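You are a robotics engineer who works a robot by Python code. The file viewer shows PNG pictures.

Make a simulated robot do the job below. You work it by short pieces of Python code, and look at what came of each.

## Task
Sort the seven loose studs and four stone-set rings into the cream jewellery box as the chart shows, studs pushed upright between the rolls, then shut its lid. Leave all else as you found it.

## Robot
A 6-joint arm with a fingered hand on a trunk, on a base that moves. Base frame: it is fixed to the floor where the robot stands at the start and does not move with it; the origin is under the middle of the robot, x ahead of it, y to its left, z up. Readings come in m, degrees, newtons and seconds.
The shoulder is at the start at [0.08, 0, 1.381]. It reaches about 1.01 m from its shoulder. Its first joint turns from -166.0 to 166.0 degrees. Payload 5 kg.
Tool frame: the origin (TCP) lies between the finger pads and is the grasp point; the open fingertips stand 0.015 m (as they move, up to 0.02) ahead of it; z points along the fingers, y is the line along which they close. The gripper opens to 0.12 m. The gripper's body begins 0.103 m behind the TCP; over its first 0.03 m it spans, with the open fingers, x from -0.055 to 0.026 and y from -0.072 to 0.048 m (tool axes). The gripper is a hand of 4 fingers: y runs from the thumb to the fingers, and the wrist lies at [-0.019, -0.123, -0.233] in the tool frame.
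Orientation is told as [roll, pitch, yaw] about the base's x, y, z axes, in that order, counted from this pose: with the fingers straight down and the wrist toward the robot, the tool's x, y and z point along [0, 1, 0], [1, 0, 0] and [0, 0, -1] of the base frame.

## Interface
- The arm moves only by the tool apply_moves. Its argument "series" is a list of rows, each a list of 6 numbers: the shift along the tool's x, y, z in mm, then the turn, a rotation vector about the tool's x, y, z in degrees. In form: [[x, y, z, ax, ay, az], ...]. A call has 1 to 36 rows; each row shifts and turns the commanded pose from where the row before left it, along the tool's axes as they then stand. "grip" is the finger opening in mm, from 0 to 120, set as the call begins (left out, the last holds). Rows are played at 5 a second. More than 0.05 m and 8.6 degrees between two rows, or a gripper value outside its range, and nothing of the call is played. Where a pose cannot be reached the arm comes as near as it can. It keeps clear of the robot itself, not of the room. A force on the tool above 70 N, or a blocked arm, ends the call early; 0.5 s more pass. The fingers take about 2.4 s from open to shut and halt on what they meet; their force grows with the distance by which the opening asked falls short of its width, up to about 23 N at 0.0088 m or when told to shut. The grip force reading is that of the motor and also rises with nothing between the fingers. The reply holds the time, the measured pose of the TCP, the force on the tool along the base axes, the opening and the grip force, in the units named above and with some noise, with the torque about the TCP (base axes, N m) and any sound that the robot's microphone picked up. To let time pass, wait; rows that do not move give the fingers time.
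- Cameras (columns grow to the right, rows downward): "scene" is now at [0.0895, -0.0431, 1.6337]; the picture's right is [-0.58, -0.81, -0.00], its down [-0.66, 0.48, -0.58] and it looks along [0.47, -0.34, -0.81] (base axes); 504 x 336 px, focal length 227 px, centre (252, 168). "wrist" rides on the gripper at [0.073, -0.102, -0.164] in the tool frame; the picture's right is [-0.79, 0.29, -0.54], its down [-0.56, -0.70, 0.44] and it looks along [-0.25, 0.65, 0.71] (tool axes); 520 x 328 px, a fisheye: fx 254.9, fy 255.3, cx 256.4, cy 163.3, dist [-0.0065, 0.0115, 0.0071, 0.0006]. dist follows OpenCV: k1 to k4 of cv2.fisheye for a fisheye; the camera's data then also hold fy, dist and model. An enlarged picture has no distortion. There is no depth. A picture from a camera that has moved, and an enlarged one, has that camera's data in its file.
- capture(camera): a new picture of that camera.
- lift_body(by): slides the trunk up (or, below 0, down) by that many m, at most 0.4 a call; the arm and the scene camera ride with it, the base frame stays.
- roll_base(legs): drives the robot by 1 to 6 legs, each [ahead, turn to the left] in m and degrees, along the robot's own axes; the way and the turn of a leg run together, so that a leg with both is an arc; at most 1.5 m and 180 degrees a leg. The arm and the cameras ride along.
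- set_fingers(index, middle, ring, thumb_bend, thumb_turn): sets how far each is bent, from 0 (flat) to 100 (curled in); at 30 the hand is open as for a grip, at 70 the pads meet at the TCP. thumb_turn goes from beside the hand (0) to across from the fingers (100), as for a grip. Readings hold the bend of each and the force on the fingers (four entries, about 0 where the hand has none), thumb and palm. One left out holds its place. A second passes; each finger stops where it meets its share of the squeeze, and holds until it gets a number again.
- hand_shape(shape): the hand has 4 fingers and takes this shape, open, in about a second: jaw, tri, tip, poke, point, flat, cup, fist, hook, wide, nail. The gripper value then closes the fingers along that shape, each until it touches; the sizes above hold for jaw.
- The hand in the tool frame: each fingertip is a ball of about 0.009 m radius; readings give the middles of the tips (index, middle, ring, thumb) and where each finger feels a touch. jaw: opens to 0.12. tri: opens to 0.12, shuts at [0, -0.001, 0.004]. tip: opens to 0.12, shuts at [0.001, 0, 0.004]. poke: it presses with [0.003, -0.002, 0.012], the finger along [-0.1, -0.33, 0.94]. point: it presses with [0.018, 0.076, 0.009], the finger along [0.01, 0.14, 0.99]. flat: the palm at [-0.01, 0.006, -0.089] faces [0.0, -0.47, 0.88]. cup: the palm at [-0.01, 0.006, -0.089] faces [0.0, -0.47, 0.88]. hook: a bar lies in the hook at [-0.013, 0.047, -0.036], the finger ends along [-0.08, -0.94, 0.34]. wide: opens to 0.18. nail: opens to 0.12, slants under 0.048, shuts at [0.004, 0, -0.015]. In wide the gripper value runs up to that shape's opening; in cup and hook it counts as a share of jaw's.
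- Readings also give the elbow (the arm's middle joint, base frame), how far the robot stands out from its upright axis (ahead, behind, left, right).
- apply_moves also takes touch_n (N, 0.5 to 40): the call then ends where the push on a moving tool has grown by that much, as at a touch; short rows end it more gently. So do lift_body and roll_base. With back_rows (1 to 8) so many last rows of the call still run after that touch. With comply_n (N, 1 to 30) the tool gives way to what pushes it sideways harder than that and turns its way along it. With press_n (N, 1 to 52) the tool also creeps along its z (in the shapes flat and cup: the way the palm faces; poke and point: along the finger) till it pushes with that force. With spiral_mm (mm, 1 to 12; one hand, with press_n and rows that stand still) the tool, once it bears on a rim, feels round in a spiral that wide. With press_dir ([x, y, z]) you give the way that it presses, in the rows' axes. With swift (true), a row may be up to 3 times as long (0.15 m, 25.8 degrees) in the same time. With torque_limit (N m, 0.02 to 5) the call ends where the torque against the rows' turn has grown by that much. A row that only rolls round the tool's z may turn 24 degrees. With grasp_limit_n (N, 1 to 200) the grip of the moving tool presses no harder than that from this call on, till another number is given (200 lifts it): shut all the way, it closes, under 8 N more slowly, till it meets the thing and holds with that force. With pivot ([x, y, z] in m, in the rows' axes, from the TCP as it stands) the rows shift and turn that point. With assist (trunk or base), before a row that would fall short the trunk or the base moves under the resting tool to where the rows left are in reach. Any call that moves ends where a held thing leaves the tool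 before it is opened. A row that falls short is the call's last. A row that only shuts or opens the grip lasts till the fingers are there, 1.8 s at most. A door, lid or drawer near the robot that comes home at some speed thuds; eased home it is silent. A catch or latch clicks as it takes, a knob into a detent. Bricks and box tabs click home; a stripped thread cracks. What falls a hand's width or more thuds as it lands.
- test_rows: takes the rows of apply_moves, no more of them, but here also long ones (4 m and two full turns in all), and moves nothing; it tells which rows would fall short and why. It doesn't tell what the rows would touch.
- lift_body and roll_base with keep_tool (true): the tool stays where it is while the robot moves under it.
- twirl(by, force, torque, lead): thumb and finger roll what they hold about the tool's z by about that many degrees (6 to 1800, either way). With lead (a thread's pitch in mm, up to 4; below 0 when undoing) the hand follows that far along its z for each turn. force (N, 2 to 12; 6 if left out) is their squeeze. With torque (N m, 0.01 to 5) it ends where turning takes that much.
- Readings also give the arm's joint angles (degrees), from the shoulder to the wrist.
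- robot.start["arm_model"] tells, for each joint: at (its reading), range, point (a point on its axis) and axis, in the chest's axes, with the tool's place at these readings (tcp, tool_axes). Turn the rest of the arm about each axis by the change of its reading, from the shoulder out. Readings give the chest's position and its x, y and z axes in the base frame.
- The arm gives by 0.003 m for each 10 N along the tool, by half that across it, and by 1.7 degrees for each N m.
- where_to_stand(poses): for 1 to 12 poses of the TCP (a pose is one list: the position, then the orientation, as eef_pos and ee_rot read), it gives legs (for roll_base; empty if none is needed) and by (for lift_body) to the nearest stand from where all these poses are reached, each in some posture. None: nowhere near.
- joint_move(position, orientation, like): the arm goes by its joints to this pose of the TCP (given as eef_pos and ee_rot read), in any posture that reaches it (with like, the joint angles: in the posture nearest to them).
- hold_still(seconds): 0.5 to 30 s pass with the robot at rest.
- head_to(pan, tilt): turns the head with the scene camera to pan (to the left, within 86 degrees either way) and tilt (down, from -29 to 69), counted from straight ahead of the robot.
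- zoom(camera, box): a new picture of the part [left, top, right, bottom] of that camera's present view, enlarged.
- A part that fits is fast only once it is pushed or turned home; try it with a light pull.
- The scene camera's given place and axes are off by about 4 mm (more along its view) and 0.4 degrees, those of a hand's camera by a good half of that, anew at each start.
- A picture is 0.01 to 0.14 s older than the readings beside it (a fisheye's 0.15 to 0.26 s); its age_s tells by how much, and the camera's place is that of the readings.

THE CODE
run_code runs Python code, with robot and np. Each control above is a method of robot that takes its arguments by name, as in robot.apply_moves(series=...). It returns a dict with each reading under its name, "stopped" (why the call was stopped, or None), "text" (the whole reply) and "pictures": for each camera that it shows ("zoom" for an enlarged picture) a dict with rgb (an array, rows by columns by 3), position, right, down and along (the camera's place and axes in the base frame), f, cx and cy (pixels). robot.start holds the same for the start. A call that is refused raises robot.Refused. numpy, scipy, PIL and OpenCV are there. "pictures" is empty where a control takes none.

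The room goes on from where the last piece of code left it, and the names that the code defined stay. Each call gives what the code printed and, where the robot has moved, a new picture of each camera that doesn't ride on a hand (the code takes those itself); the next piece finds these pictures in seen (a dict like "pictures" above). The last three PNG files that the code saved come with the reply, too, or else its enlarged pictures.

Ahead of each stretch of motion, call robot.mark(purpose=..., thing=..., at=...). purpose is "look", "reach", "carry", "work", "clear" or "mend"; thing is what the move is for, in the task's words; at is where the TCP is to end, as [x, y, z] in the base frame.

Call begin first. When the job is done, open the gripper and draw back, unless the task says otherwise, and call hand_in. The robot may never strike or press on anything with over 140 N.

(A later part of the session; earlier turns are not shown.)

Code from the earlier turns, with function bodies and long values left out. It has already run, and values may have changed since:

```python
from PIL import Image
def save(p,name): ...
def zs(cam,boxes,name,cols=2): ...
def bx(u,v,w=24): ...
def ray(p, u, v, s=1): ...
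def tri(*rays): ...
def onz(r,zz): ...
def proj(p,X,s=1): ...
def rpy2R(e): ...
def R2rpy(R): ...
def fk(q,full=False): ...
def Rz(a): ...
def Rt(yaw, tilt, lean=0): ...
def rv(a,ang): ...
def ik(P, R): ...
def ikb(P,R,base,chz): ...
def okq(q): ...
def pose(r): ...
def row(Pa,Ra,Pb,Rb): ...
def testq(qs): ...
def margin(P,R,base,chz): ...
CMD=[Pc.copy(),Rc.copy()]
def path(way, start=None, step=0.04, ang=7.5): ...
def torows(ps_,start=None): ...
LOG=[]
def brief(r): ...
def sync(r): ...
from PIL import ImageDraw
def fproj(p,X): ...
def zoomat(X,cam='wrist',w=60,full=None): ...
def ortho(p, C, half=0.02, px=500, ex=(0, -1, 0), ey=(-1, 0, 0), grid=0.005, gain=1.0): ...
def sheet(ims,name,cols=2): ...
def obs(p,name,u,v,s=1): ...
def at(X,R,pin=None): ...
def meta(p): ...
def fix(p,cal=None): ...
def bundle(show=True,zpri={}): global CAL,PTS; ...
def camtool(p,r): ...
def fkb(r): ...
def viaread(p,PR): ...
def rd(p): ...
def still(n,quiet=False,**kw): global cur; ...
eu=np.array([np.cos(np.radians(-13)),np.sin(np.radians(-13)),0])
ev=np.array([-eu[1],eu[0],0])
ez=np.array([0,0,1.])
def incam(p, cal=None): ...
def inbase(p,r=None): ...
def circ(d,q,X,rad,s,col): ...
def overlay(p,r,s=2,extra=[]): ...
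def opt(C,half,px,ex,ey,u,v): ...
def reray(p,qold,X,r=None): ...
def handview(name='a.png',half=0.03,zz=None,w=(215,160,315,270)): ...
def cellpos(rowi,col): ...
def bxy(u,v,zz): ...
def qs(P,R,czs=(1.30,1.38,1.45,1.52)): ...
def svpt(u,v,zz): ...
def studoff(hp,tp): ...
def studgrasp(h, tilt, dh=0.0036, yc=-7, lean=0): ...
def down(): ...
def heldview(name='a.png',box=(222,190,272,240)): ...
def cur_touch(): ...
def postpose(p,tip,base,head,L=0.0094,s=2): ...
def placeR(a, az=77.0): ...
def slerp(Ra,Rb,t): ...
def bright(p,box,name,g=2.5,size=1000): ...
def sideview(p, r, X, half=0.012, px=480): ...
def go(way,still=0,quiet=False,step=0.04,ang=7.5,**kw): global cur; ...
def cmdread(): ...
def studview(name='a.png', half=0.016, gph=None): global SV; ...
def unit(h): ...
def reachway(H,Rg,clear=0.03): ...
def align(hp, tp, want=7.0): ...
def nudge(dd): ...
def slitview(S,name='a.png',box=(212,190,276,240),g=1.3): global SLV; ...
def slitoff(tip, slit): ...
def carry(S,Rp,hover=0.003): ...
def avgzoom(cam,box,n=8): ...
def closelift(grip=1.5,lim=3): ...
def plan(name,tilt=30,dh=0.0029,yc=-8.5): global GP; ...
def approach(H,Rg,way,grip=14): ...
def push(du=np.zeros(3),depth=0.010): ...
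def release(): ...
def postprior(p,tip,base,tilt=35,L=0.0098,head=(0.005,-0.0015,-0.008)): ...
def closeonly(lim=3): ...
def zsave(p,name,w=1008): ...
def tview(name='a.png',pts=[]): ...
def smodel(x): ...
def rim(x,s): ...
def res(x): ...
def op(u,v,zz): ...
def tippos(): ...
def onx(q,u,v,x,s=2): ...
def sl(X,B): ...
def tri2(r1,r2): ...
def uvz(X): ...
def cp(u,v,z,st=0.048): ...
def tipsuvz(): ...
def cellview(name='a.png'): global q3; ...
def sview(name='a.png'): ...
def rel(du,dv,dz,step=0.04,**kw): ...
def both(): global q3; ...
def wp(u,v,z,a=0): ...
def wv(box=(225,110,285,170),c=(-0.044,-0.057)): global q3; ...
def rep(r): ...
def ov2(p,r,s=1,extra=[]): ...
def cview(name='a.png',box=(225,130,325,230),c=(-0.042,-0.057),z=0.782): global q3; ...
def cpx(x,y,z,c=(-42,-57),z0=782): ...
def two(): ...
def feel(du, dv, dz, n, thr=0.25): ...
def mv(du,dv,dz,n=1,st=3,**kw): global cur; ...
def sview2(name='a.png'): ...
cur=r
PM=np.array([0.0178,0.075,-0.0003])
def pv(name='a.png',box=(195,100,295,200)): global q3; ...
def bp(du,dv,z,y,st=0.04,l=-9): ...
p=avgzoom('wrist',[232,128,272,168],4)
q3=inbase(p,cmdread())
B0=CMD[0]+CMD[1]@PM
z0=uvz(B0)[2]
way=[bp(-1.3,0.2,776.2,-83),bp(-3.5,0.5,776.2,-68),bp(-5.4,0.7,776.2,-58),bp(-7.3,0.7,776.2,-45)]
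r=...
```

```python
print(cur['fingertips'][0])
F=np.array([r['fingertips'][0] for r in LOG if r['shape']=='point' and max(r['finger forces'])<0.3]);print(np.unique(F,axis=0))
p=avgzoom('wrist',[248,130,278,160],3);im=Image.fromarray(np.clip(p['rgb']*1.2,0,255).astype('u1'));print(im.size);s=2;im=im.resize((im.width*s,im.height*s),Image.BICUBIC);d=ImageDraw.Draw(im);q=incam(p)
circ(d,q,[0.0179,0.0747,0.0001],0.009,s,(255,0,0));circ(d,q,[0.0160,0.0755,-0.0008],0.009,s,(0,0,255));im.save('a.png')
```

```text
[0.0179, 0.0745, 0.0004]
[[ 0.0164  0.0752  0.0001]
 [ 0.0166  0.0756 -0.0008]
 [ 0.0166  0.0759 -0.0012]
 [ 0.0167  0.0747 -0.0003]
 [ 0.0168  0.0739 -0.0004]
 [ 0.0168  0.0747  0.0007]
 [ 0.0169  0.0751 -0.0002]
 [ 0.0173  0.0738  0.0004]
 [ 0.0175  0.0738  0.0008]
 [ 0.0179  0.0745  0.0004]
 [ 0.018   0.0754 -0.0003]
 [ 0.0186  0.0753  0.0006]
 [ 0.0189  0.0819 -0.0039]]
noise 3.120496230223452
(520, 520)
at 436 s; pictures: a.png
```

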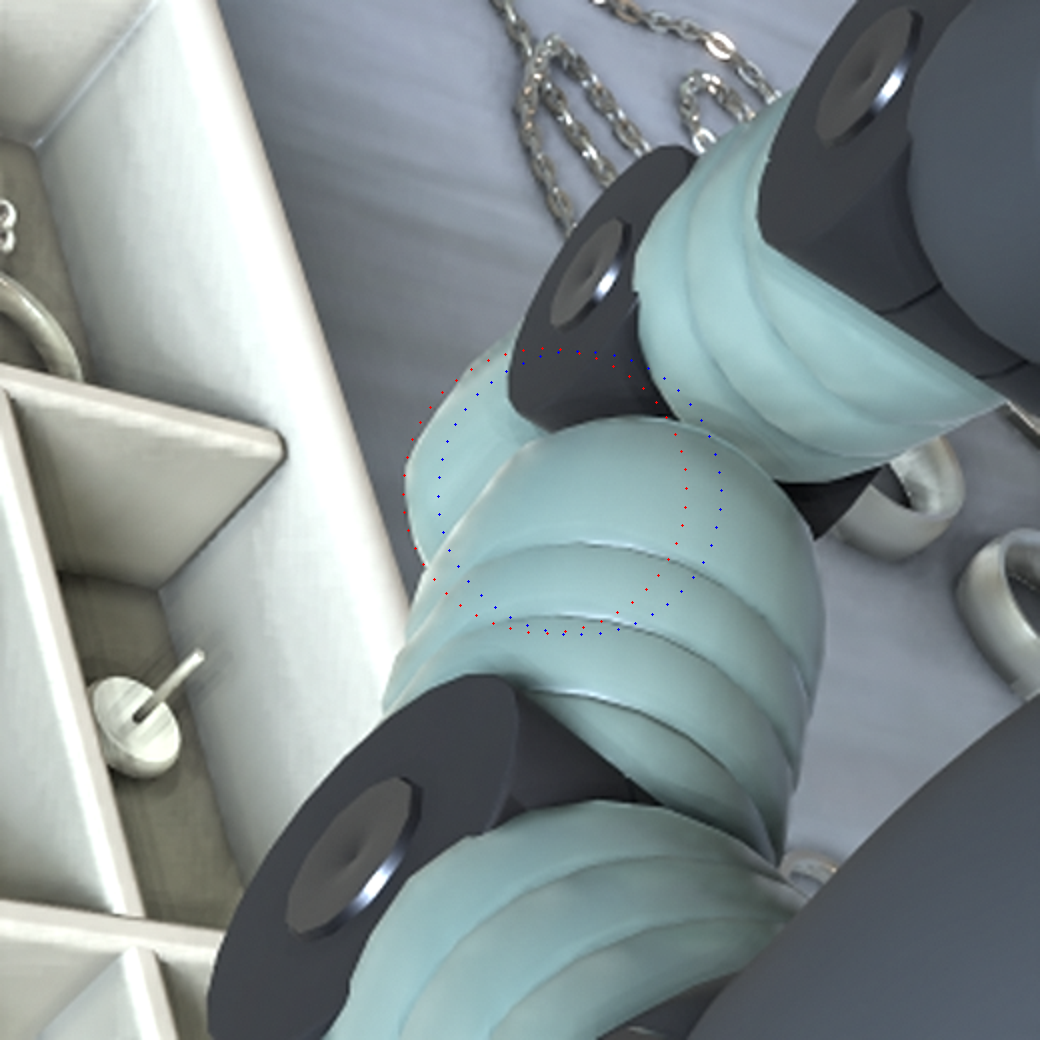

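```python
PM=np.array([0.0176,0.0747,0.0]);Pm,Rm=pose(cur);print(uvz(Pm+Rm@PM),uvz(CMD[0]+CMD[1]@PM))
Rc=Rt(-28,0,-9)
r=go([cp(-44.0,-59.0,798,0.008),cp(-44.0,-59.0,791,0.004)],still=1,quiet=True);two();Pm,Rm=pose(cur);print(uvz(Pm+Rm@PM),uvz(CMD[0]+CMD[1]@PM))
pv(box=(200,95,290,185))
```

```text
[-52.7 -57.1 816.1] [-51.9 -56.1 816.1]
437.5 I [-44.2, -58.7, 790.3] M [-141.1, -63.7, 845.4] d 111.6 bend [28.0, 100.0] ff [0.1, 0.1, 0.0, 0.1, 0.1, 0.0] F [-0.1, 0.7, 0.6] stop None
[-44.2 -59.  790.7] [-44.1 -59.  790.9]
noise 3.9753945775595185
cam [-223.1   47.1  924.9]
at 438 s; pictures: scene, a.png
```

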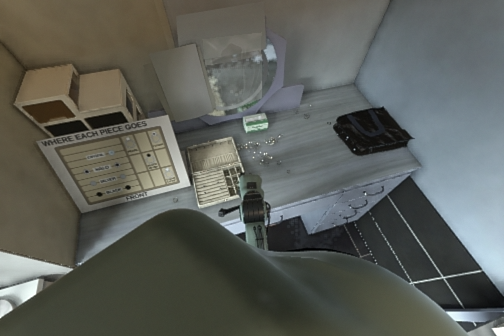

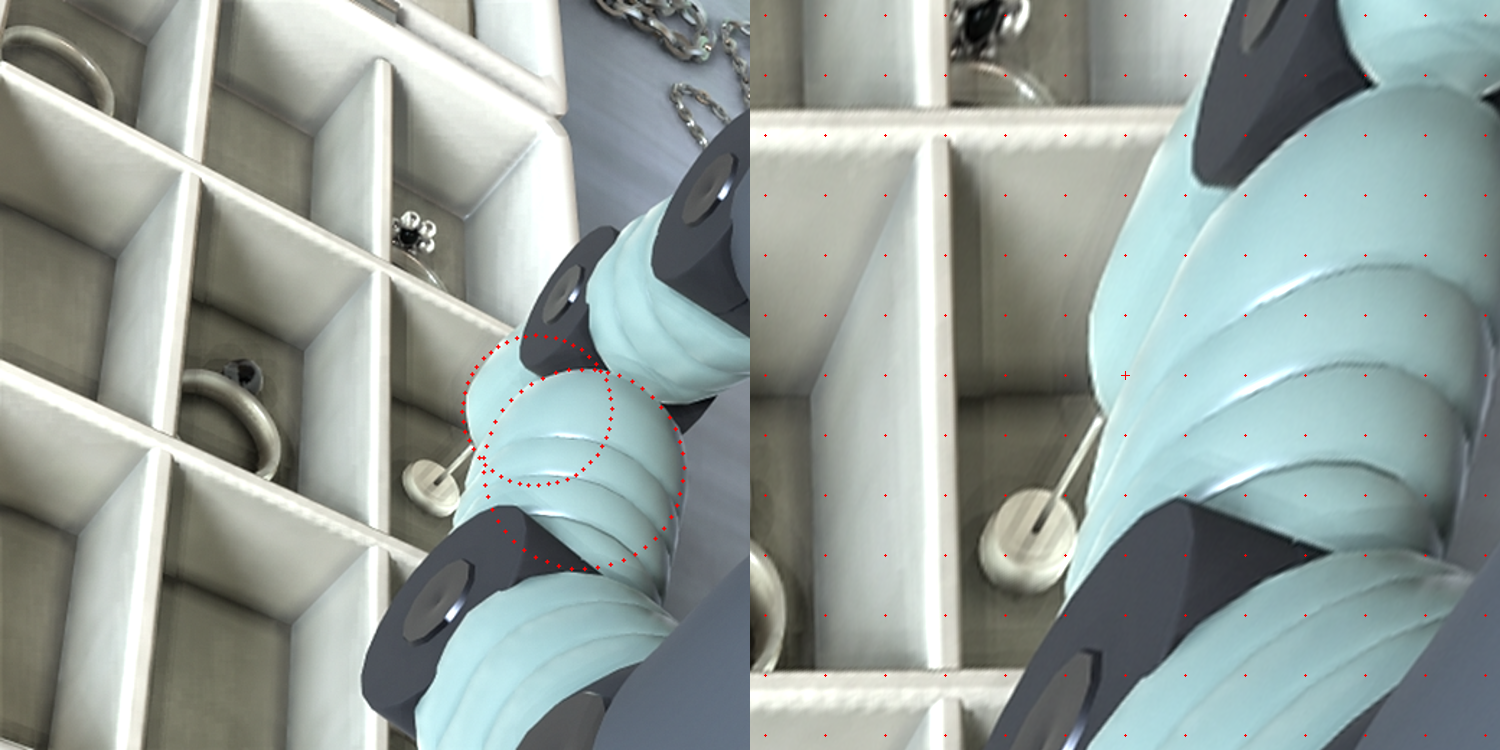

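```python
r=mv(-1.7,1.7,-5.5,2,1);Pm,Rm=pose(cur);print(uvz(Pm+Rm@PM))
pv(box=(200,95,290,185))
```

```text
438.5 I [-45.8, -57.1, 784.7] M [-142.7, -62.1, 839.8] d 111.6 bend [28.0, 100.0] ff [0.0, 0.0, 0.1, 0.0, 0.0, 0.0] F [-0.1, 0.7, -0.1] stop None
[-45.8 -57.4 785.1]
noise 1.2623950707833433
cam [-224.7   48.7  919.3]
at 439 s; pictures: scene, a.png
```

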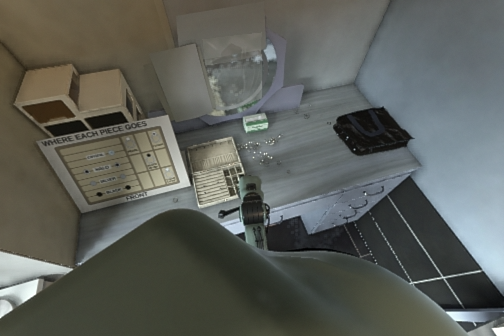

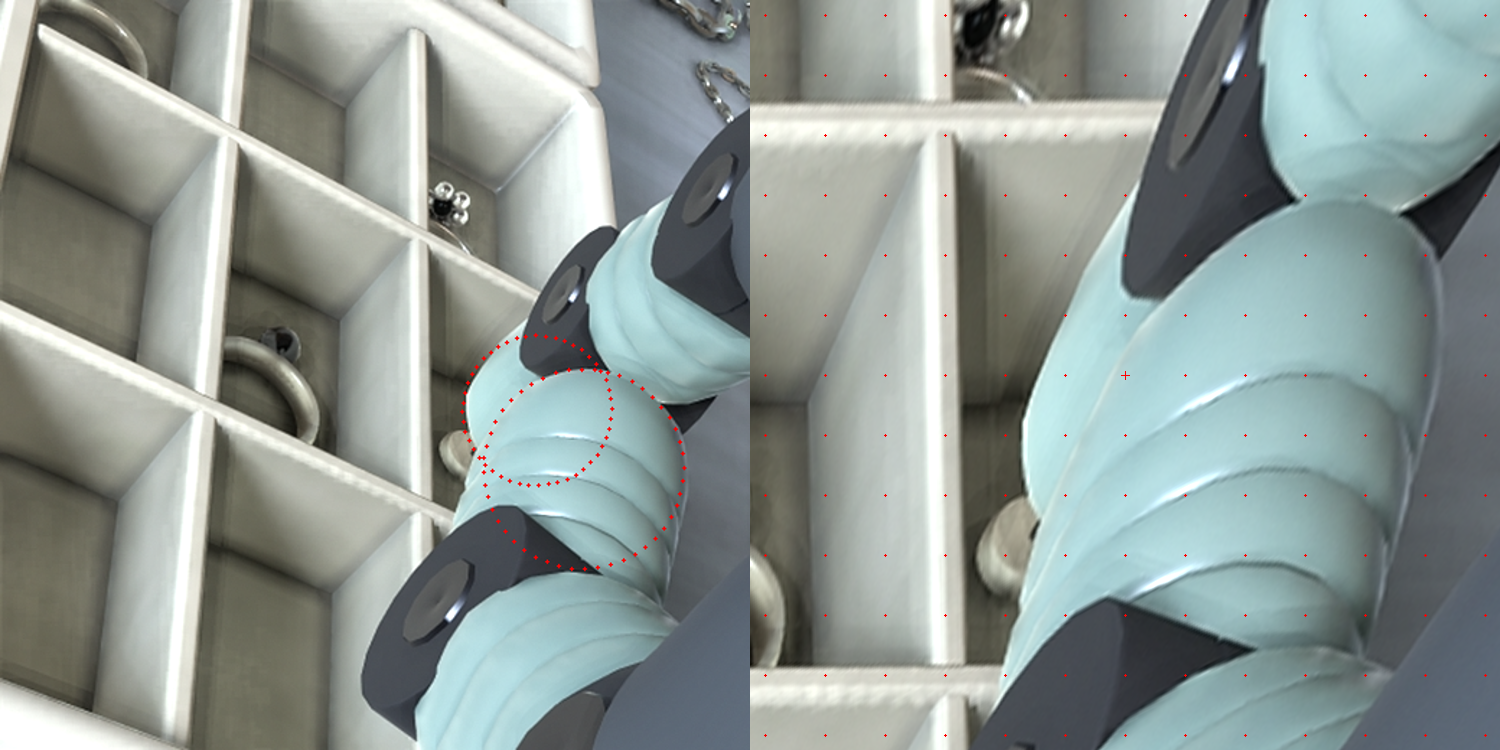

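```python
r=mv(0.2,-0.2,-5.9,3,0)
r=mv(-7.0,4.4,0,5,0)
P0=CMD[0].copy();R_=CMD[1].copy()
r=go([(P0+(0.6*eu-0.3*ev+4*ez)*1e-3,R_,0.003),(P0+(0.6*eu-0.3*ev+38*ez)*1e-3,R_,0.013)],still=1,quiet=True);two()
pv(box=(195,110,295,210))
```

```text
439.4 I [-44.3, -56.7, 779.4] M [-141.1, -61.7, 834.5] d 111.6 bend [28.0, 100.0] ff [0.0, 0.1, 0.0, 0.0, 0.0, 0.0] F [0.7, -0.9, 0.2] stop None
440.8 I [-51.5, -52.4, 777.6] M [-148.2, -57.1, 833.1] d 111.6 bend [28.0, 100.0] ff [0.6, 0.1, 0.1, 0.0, 0.0, 0.0] F [0.2, -0.5, 0.1] stop None
   touch 0 [-53.2, -44.8, 780.4] rel [6.9, -3.1, -3.4]
442.3 I [-51.0, -53.0, 817.0] M [-147.8, -58.0, 872.1] d 111.6 bend [28.0, 100.0] ff [0.0, 0.1, 0.0, 0.0, 0.1, 0.0] F [0.4, -0.3, 0.2] stop None
noise 1.1675688238811008
cam [-229.8   52.7  951.6]
at 442 s; pictures: scene, a.png
```

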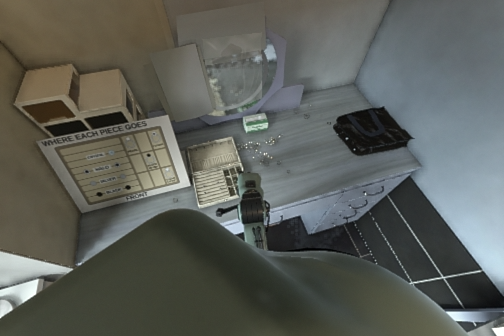

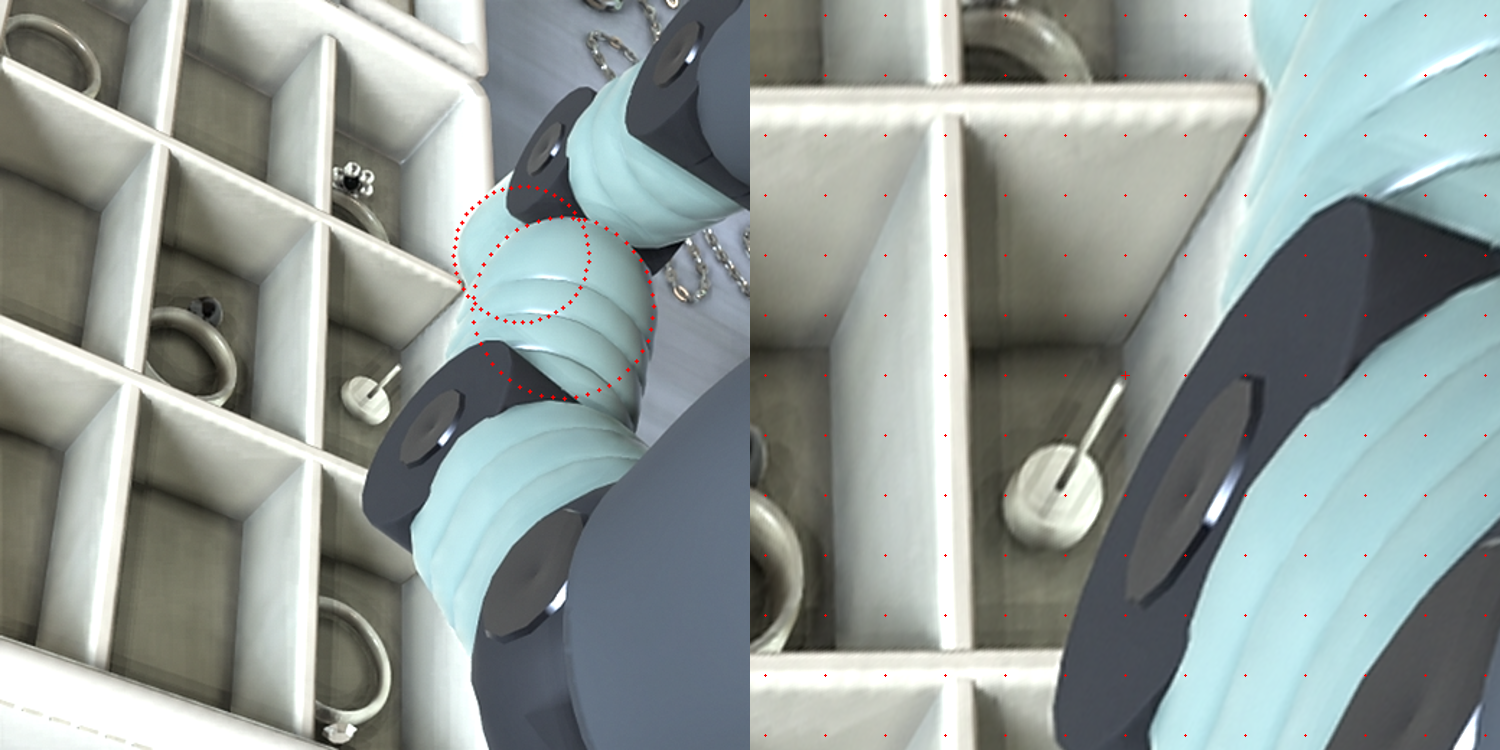

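```python
Rc=Rt(-35,0,-10)
r=go([cp(-41.6,-58.3,797,0.008),cp(-41.6,-58.3,789,0.004)],still=1,quiet=True);two();Pm,Rm=pose(cur);print(uvz(Pm+Rm@PM),uvz(CMD[0]+CMD[1]@PM))
pv(box=(200,95,290,185))
```

```text
443.8 I [-40.9, -57.0, 787.9] M [-138.7, -50.1, 841.2] d 111.6 bend [28.0, 100.0] ff [0.1, 0.0, 0.1, 0.1, 0.0, 0.0] F [0.9, 0.3, 0.6] stop None
[-40.9 -57.3 788.3] [-41.3 -57.9 788.7]
noise 2.502623515841572
cam [-208.4   70.1  918.6]
at 444 s; pictures: scene, a.png
```

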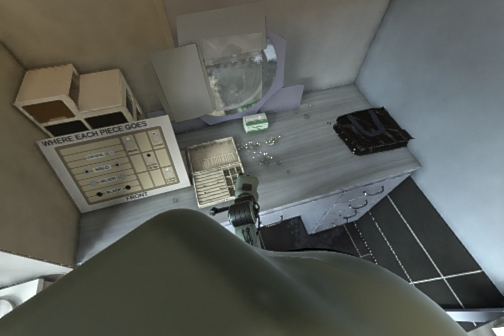

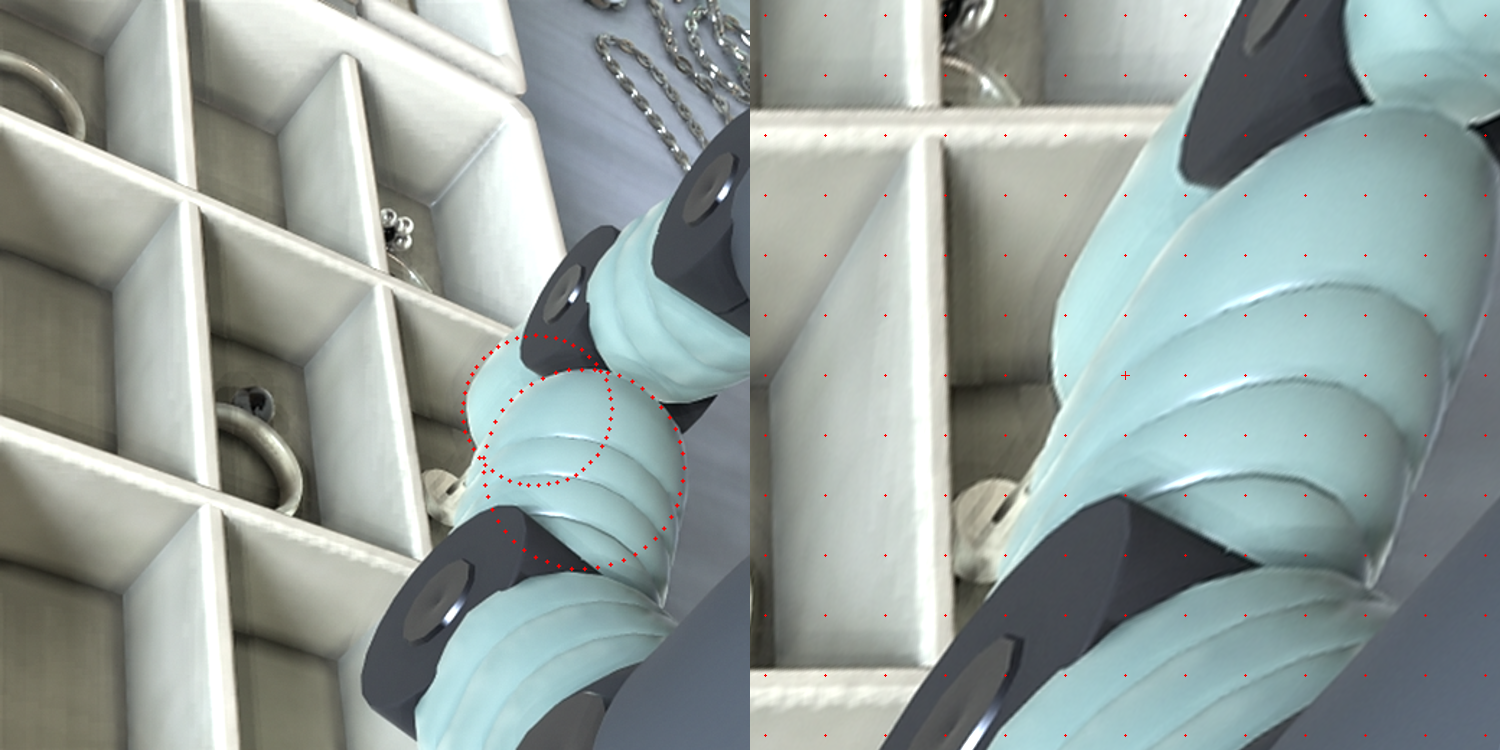

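```python
r=mv(-2.3,0.7,-4.5,2,0);r=mv(0,0,-2.6,2,0)
if max(cur['finger forces'])<0.8: feel(0,0,-0.8,3,thr=0.8)
```

```text
444.5 I [-43.8, -56.1, 785.0] M [-141.6, -49.4, 838.3] d 111.6 bend [28.0, 100.0] ff [0.0, 0.0, 0.1, 0.0, 0.0, 0.0] F [0.2, -0.7, -0.3] stop None
445.3 I [-43.4, -56.6, 781.6] M [-141.2, -49.9, 834.9] d 111.6 bend [28.0, 100.0] ff [0.1, 0.1, 0.0, 0.0, 0.0, 0.0] F [-0.2, -0.3, -0.6] stop None
445.9 I [-44.4, -58.4, 780.6] M [-142.2, -51.6, 833.9] d 111.6 bend [28.0, 100.0] ff [0.0, 0.1, 0.0, 0.1, 0.1, 0.1] F [0.5, 0.4, -0.8] stop None
446.4 I [-43.6, -57.5, 779.0] M [-141.3, -50.6, 832.3] d 111.6 bend [28.0, 100.0] ff [0.0, 0.0, 0.0, 0.1, 0.1, 0.0] F [0.3, 0.1, -0.1] stop None
446.7 I [-43.6, -57.5, 779.1] M [-141.4, -50.7, 832.4] d 111.6 bend [28.0, 100.0] ff [0.0, 0.0, 0.0, 0.0, 0.1, 0.0] F [-0.8, 0.6, -0.1] stop None
at 447 s; pictures: scene
```

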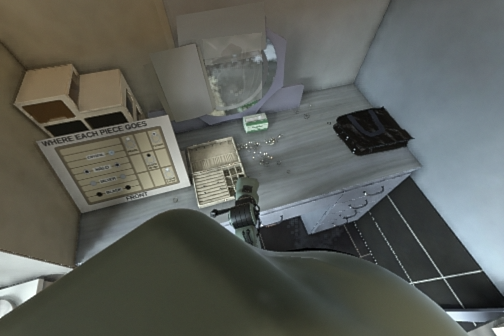

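```python
pv(box=(232,118,282,168));print(uvz(CMD[0]+CMD[1]@PM));p5=sview2('b.png')
```

```text
noise 1.8211901919421851
cam [-211.2   69.3  909.9]
[-43.6 -57.2 779.2]
noise 1.1292409245484365
[-505.5   39.9 1599.2]
at 447 s; pictures: a.png, b.png
```

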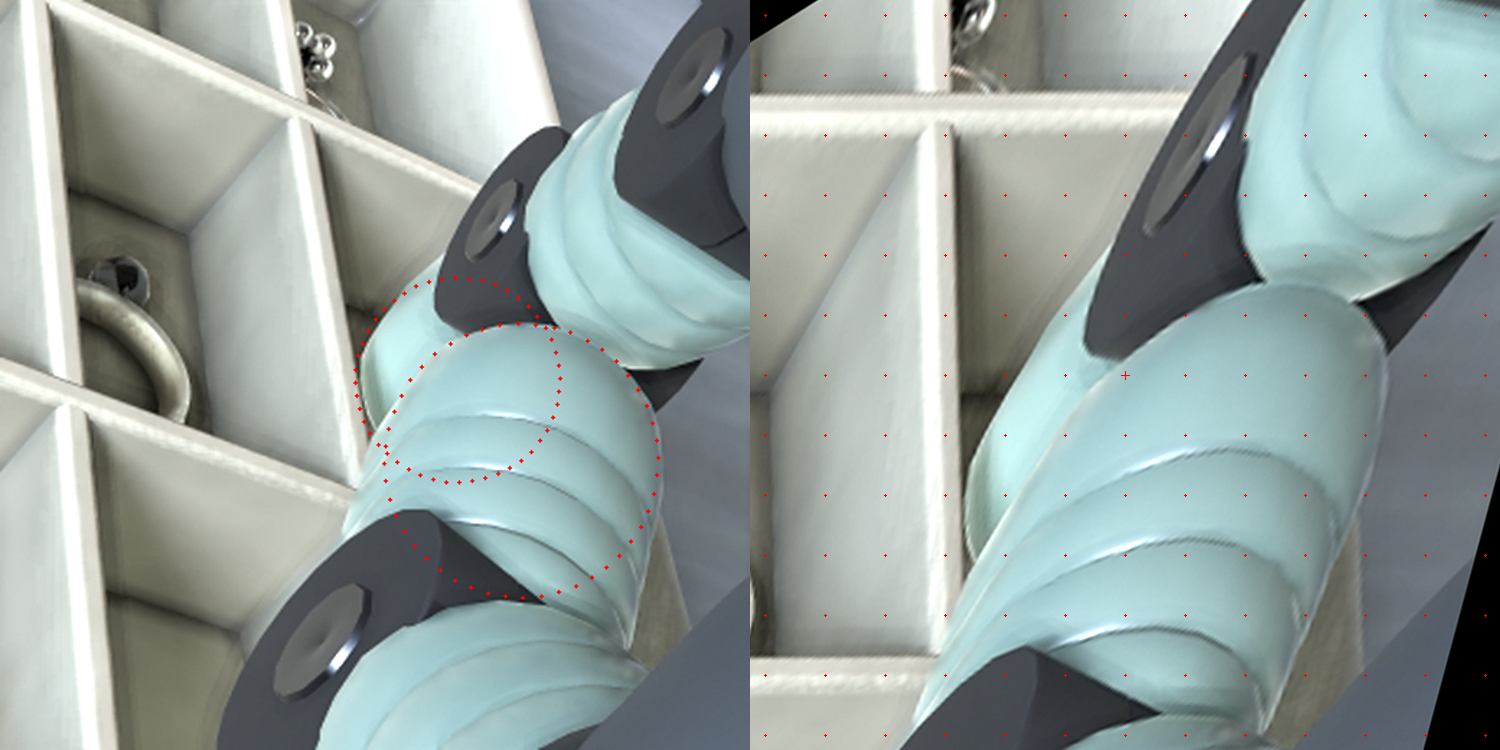

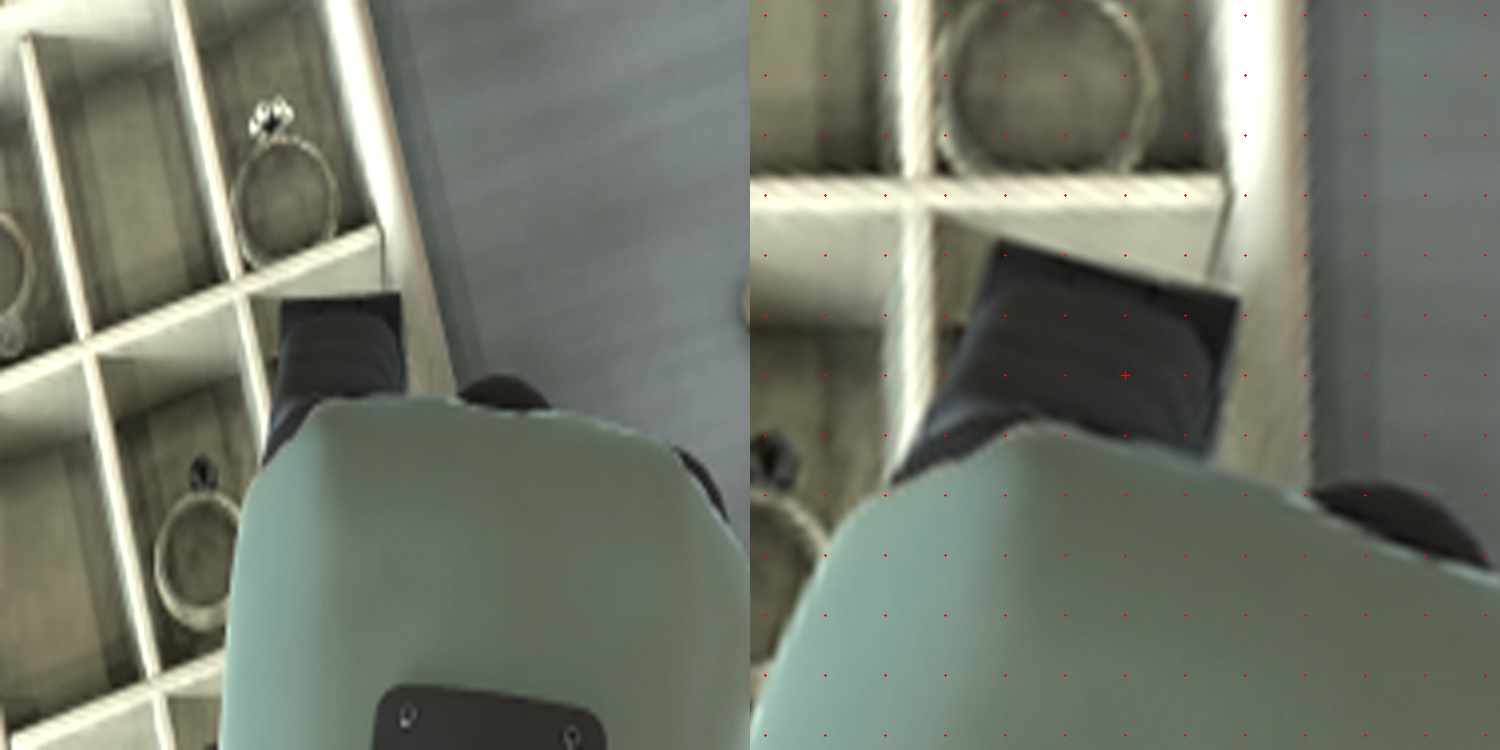

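```python
hit=feel(0,0,-0.8,2,thr=0.8);print(hit)
```

```text
447.1 I [-42.5, -57.9, 778.1] M [-140.1, -51.0, 831.7] d 111.6 bend [28.0, 100.0] ff [0.0, 0.1, 0.0, 0.1, 0.1, 0.0] F [0.1, 0.2, 0.1] stop None
447.7 I [-43.4, -57.8, 776.5] M [-141.2, -51.0, 829.8] d 111.6 bend [28.0, 100.0] ff [0.0, 0.1, 0.0, 0.0, 0.0, 0.0] F [0.2, 0.2, 0.9] stop None
False
at 448 s; pictures: scene
```

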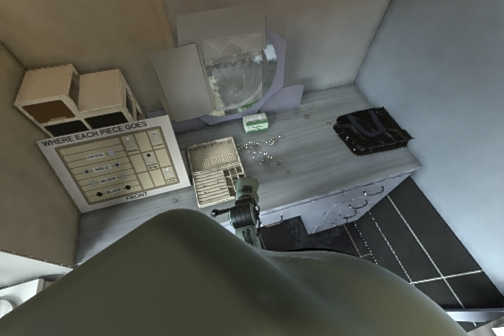

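```python
r=mv(-8.0,3.8,0.5,4,0)
P0=CMD[0].copy();R_=CMD[1].copy()
r=go([(P0+(0.6*eu-0.3*ev+4*ez)*1e-3,R_,0.003),(P0+(0.6*eu-0.3*ev+38*ez)*1e-3,R_,0.013)],still=1,quiet=True);two()
pv(box=(195,110,295,210))
```

```text
448.8 I [-51.3, -52.2, 777.7] M [-149.0, -45.3, 831.0] d 111.6 bend [28.0, 100.0] ff [0.3, 0.0, 0.0, 0.0, 0.0, 0.0] F [0.4, -0.1, 0.7] stop None
450.2 I [-49.3, -54.0, 816.7] M [-147.1, -47.2, 870.0] d 111.6 bend [28.0, 100.0] ff [0.1, 0.0, 0.1, 0.0, 0.0, 0.0] F [0.0, 1.1, 0.6] stop None
noise 2.3924033889923804
cam [-216.9   72.8  947.5]
at 450 s; pictures: scene, a.png
```

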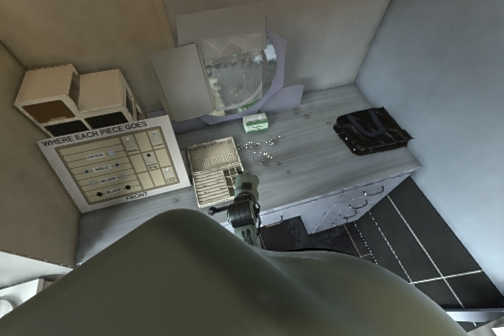

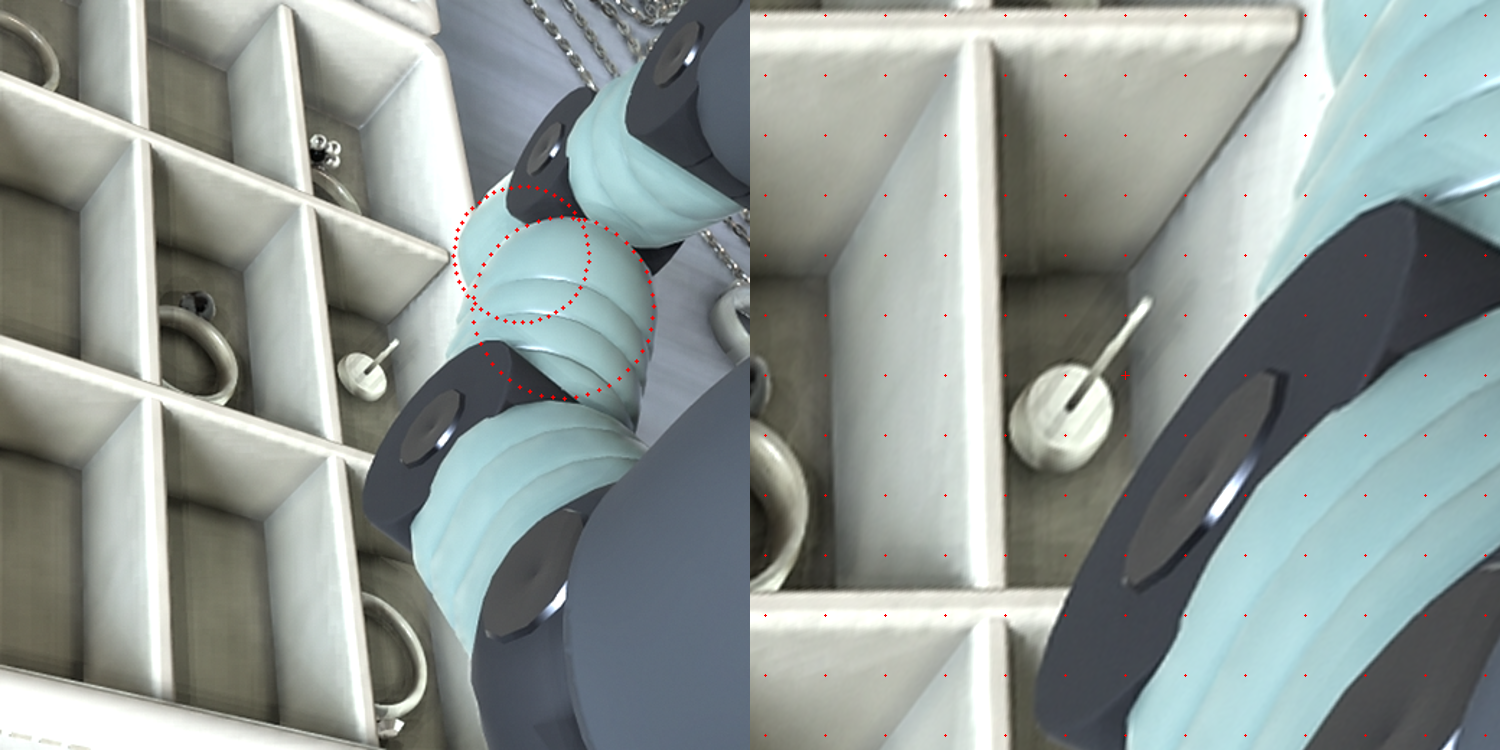

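```python
Rc=Rt(-35,0,-10)
r=go([cp(-40.6,-58.0,797,0.008),cp(-40.6,-58.0,790,0.004)],still=4,quiet=True);two();Pm,Rm=pose(cur);print(uvz(Pm+Rm@PM),uvz(CMD[0]+CMD[1]@PM))
pv(box=(200,95,290,185))
```

```text
452.0 I [-41.4, -56.9, 789.2] M [-139.2, -50.1, 842.5] d 111.6 bend [28.0, 100.0] ff [0.0, 0.0, 0.0, 0.0, 0.0, 0.1] F [0.4, -0.3, -0.6] stop None
[-41.4 -57.2 789.6] [-40.9 -57.7 789.9]
noise 4.632466823972771
cam [-208.9   69.9  920. ]
at 452 s; pictures: scene, a.png
```

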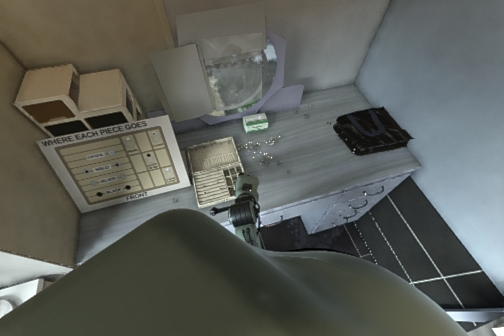

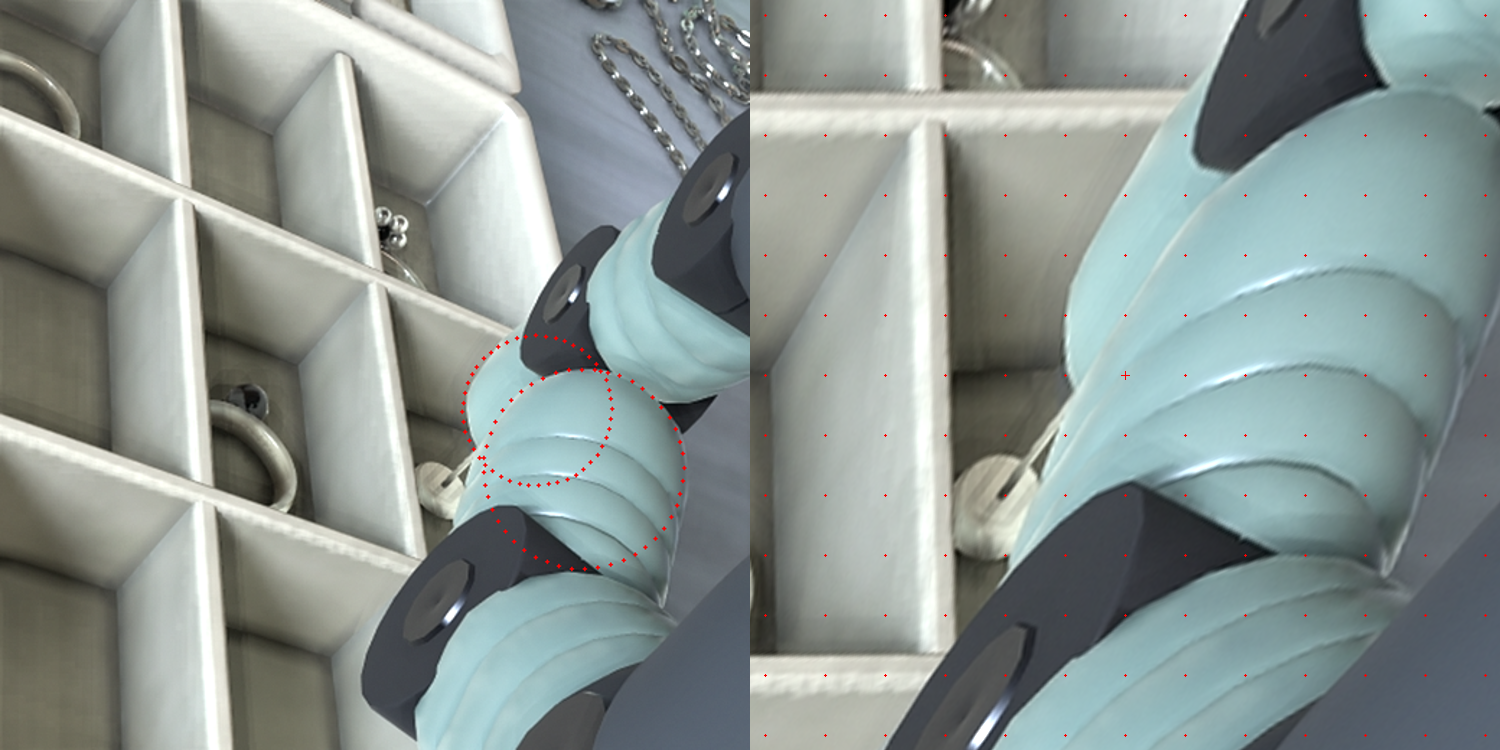

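```python
r=mv(1.0,0,-5.5,2,0)
hit=feel(0,0,-1.0,6,thr=0.6);print(hit)
```

```text
452.7 I [-39.3, -57.1, 784.4] M [-137.0, -50.2, 837.7] d 111.6 bend [28.0, 100.0] ff [0.0, 0.0, 0.1, 0.0, 0.1, 0.0] F [-1.1, -1.1, 0.6] stop None
453.2 I [-39.7, -57.5, 783.7] M [-137.5, -50.8, 837.0] d 111.6 bend [28.0, 100.0] ff [0.0, 0.1, 0.1, 0.0, 0.1, 0.0] F [-1.0, -1.1, 0.4] stop None
453.7 I [-40.4, -58.7, 782.3] M [-138.2, -51.8, 835.6] d 111.6 bend [28.0, 100.0] ff [0.0, 0.1, 0.0, 0.0, 0.1, 0.1] F [-0.6, 0.3, 0.0] stop None
454.0 I [-40.5, -58.7, 782.4] M [-138.2, -52.0, 835.7] d 111.6 bend [28.0, 100.0] ff [0.1, 0.0, 0.1, 0.0, 0.0, 0.0] F [0.4, 0.1, 0.5] stop None
454.5 I [-39.2, -58.9, 779.9] M [-136.9, -52.0, 833.2] d 111.6 bend [28.0, 100.0] ff [0.0, 0.0, 0.1, 0.2, 0.1, 0.0] F [0.4, 0.2, -0.1] stop None
455.2 I [-40.8, -57.5, 778.6] M [-138.6, -50.6, 831.9] d 111.6 bend [28.0, 100.0] ff [0.0, 0.0, 0.0, 0.1, 0.0, 0.0] F [-0.9, 0.2, 0.3] stop None
455.5 I [-39.6, -58.0, 778.9] M [-137.4, -51.2, 832.2] d 111.6 bend [28.0, 100.0] ff [0.6, 0.1, 0.0, 0.0, 0.0, 0.0] F [0.1, -0.5, 0.2] stop None
   touch 0 [-31.9, -61.7, 774.7] rel [-0.6, 7.7, 5.6]
False
at 456 s; pictures: scene
```

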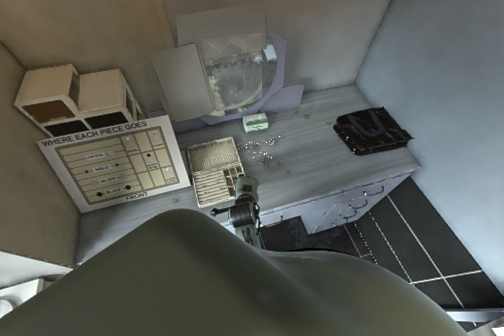

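```python
r=mv(-10.2,4.5,-0.5,4,0)
P0=CMD[0].copy();R_=CMD[1].copy()
r=go([(P0+(0.3*eu-0.3*ev+5*ez)*1e-3,R_,0.002),(P0+(0.3*eu-0.3*ev+38*ez)*1e-3,R_,0.013)],still=3,quiet=True);two()
pv(box=(195,110,295,210))
```

```text
456.8 I [-49.2, -54.7, 778.9] M [-148.2, -46.4, 831.7] d 112.4 bend [27.0, 100.0] ff [1.6, 0.0, 0.0, 0.0, 0.1, 0.0] F [0.8, -0.1, 1.0] stop None
   touch 0 [-42.5, -58.0, 775.7] rel [-0.5, 6.8, 4.5]
458.7 I [-49.6, -53.3, 815.7] M [-147.8, -46.2, 868.7] d 111.8 bend [28.0, 100.0] ff [0.0, 0.1, 0.0, 0.0, 0.0, 0.1] F [-0.5, -0.1, 0.1] stop None
noise 2.39733166654184
cam [-217.2   74.2  946. ]
at 459 s; pictures: scene, a.png
```

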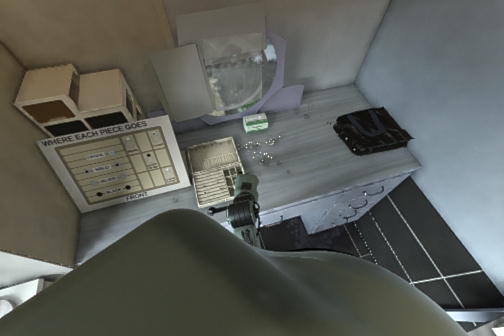

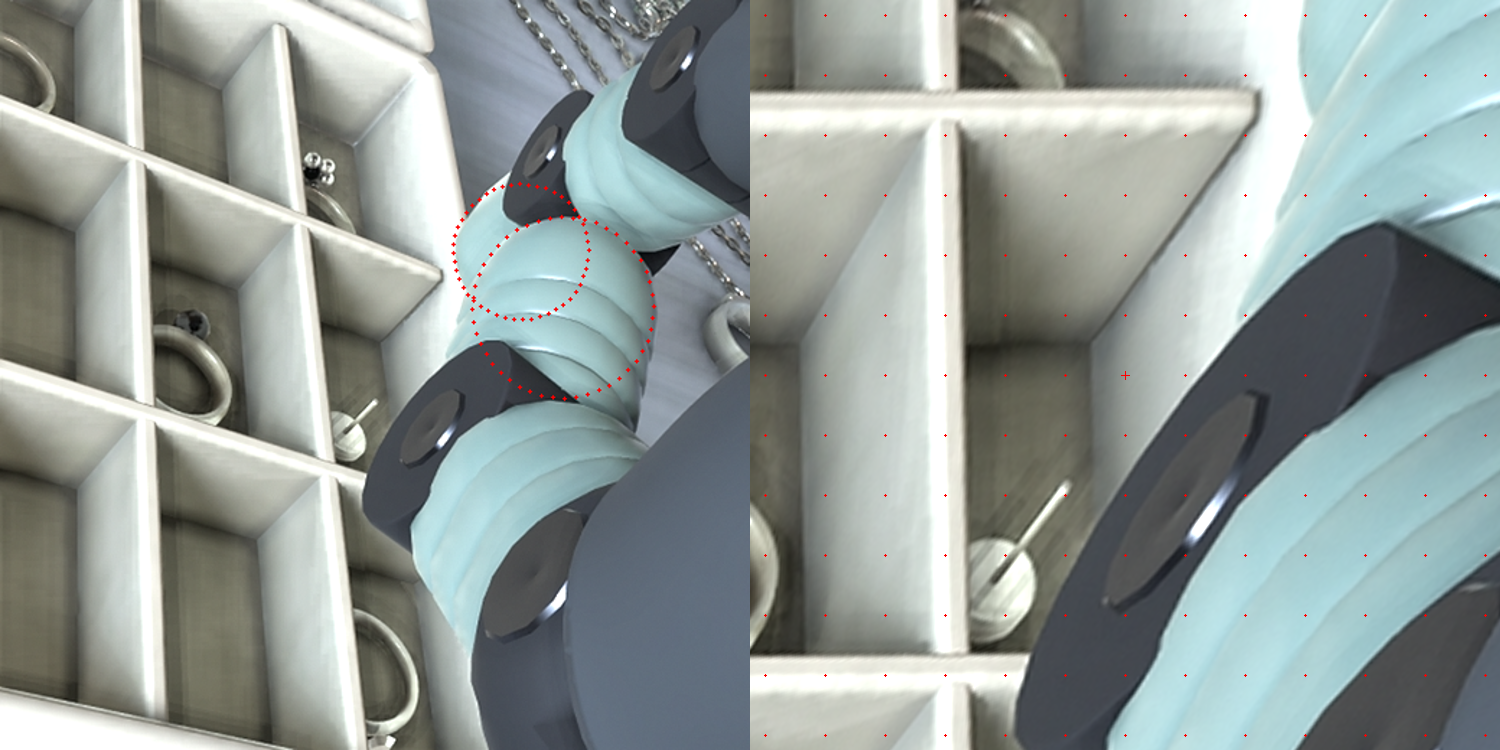

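```python
Rc=Rt(-18,0,3);PMp=PM.copy();PM=np.array([0.001,-0.0004,0.0045])
robot.mark(purpose='mend',thing='crystal stud',at=[float(x) for x in cp(-44.3,-57,778)[0]])
r=go([cp(-48,-57,820,0.02)],quiet=True)
r=robot.hand_shape(shape='tip');cur=r;LOG.append(r)
r=go([cp(-44.3,-57,808,0.001)],quiet=True,grip=2,grasp_limit_n=200);rep(r)
r=go([cp(-44.3,-57,799,0.003)],still=5,quiet=True,grip=0,grasp_limit_n=1);rep(r)
cellview()
```

```text
464.3 0.0237 [0.0021, 0.0181, 0.0055] [-0.0002, -0.0256, 0.0037] [-0.4, -0.4, 0.4] [0.0, 0.1, 0.1, 0.1, 0.0, 0.1] 0.1 None
  balls [[-25.9, -58.2, 806.3], [-69.4, -56.3, 810.5]] touch [] cmd [-44.3 -57.2 808.1]
466.4 0.0001 [0.0028, 0.0059, 0.0048] [0.0003, -0.0107, 0.0043] [0.3, -0.3, 0.1] [0.0, 0.1, 0.1, 0.0, 0.0, 0.0] 1.1 None
  balls [[-38.2, -56.2, 798.3], [-54.9, -57.3, 799.7]] touch [] cmd [-44.4 -57.2 799. ]
noise 1.480440910227183
[-130.7   22.1  972.8]
at 466 s; pictures: scene, a.png
```

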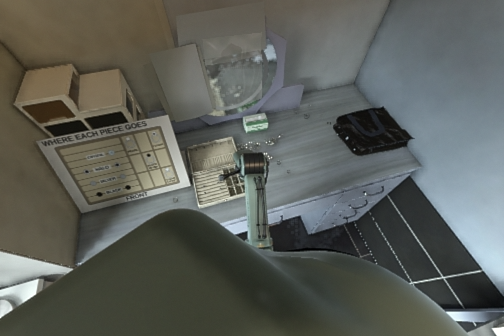

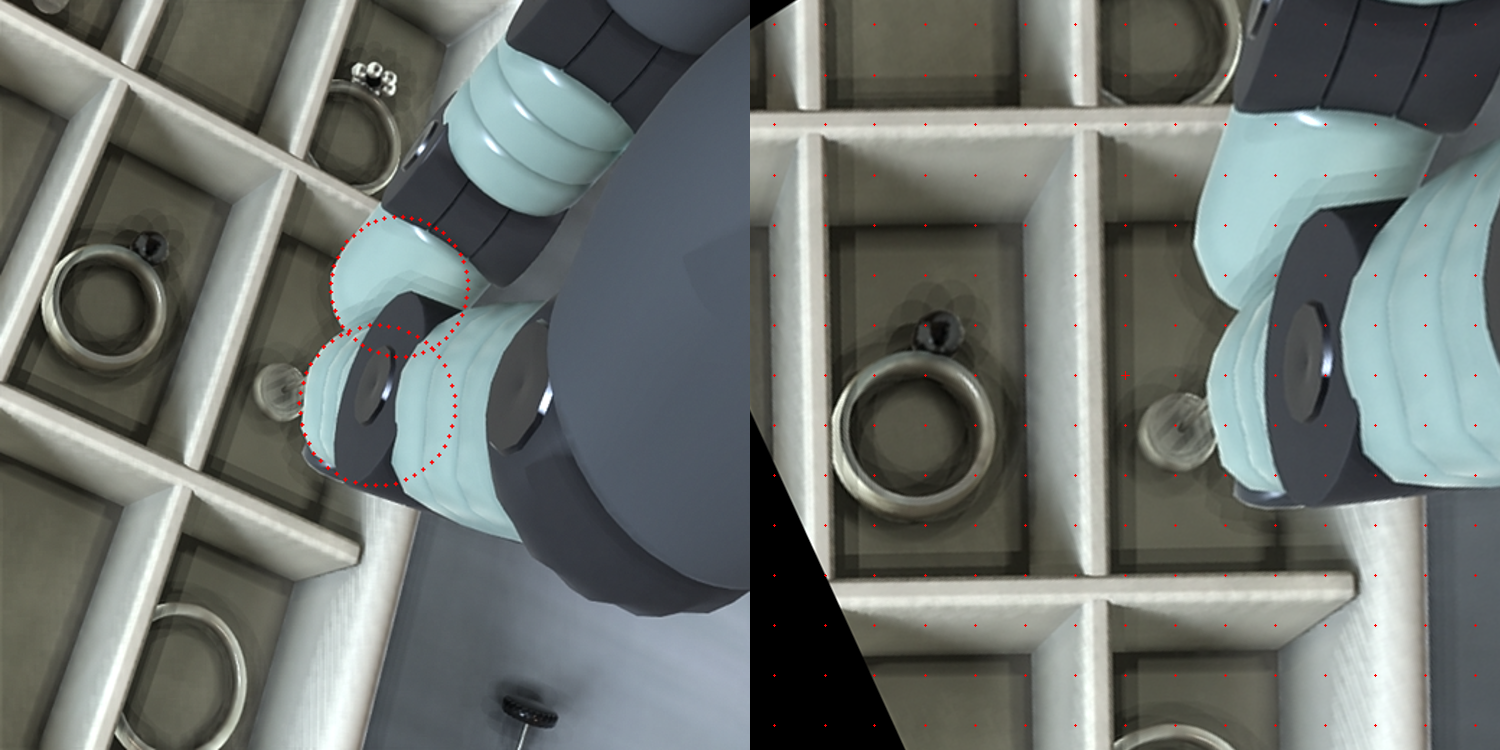

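```python
r=mv(0.9,-0.6,-12,3,3);tipsuvz();cellview()
```

```text
467.7 I [-36.4, -56.2, 787.8] M [-44.7, -70.5, 850.5] d 64.9 bend [70.0, 94.0] ff [0.0, 0.1, 0.0, 0.0, 0.0, 0.0] F [-0.1, -0.3, 0.3] stop None
   meanF uvz [-0.14  0.07  0.22]
  balls [[-36.4, -56.2, 787.8], [-53.1, -57.3, 789.2]] touch [] cmd [-43.5 -57.8 787. ]
noise 1.6069718093062493
[-128.9   22.2  962.3]
at 468 s; pictures: scene, a.png
```

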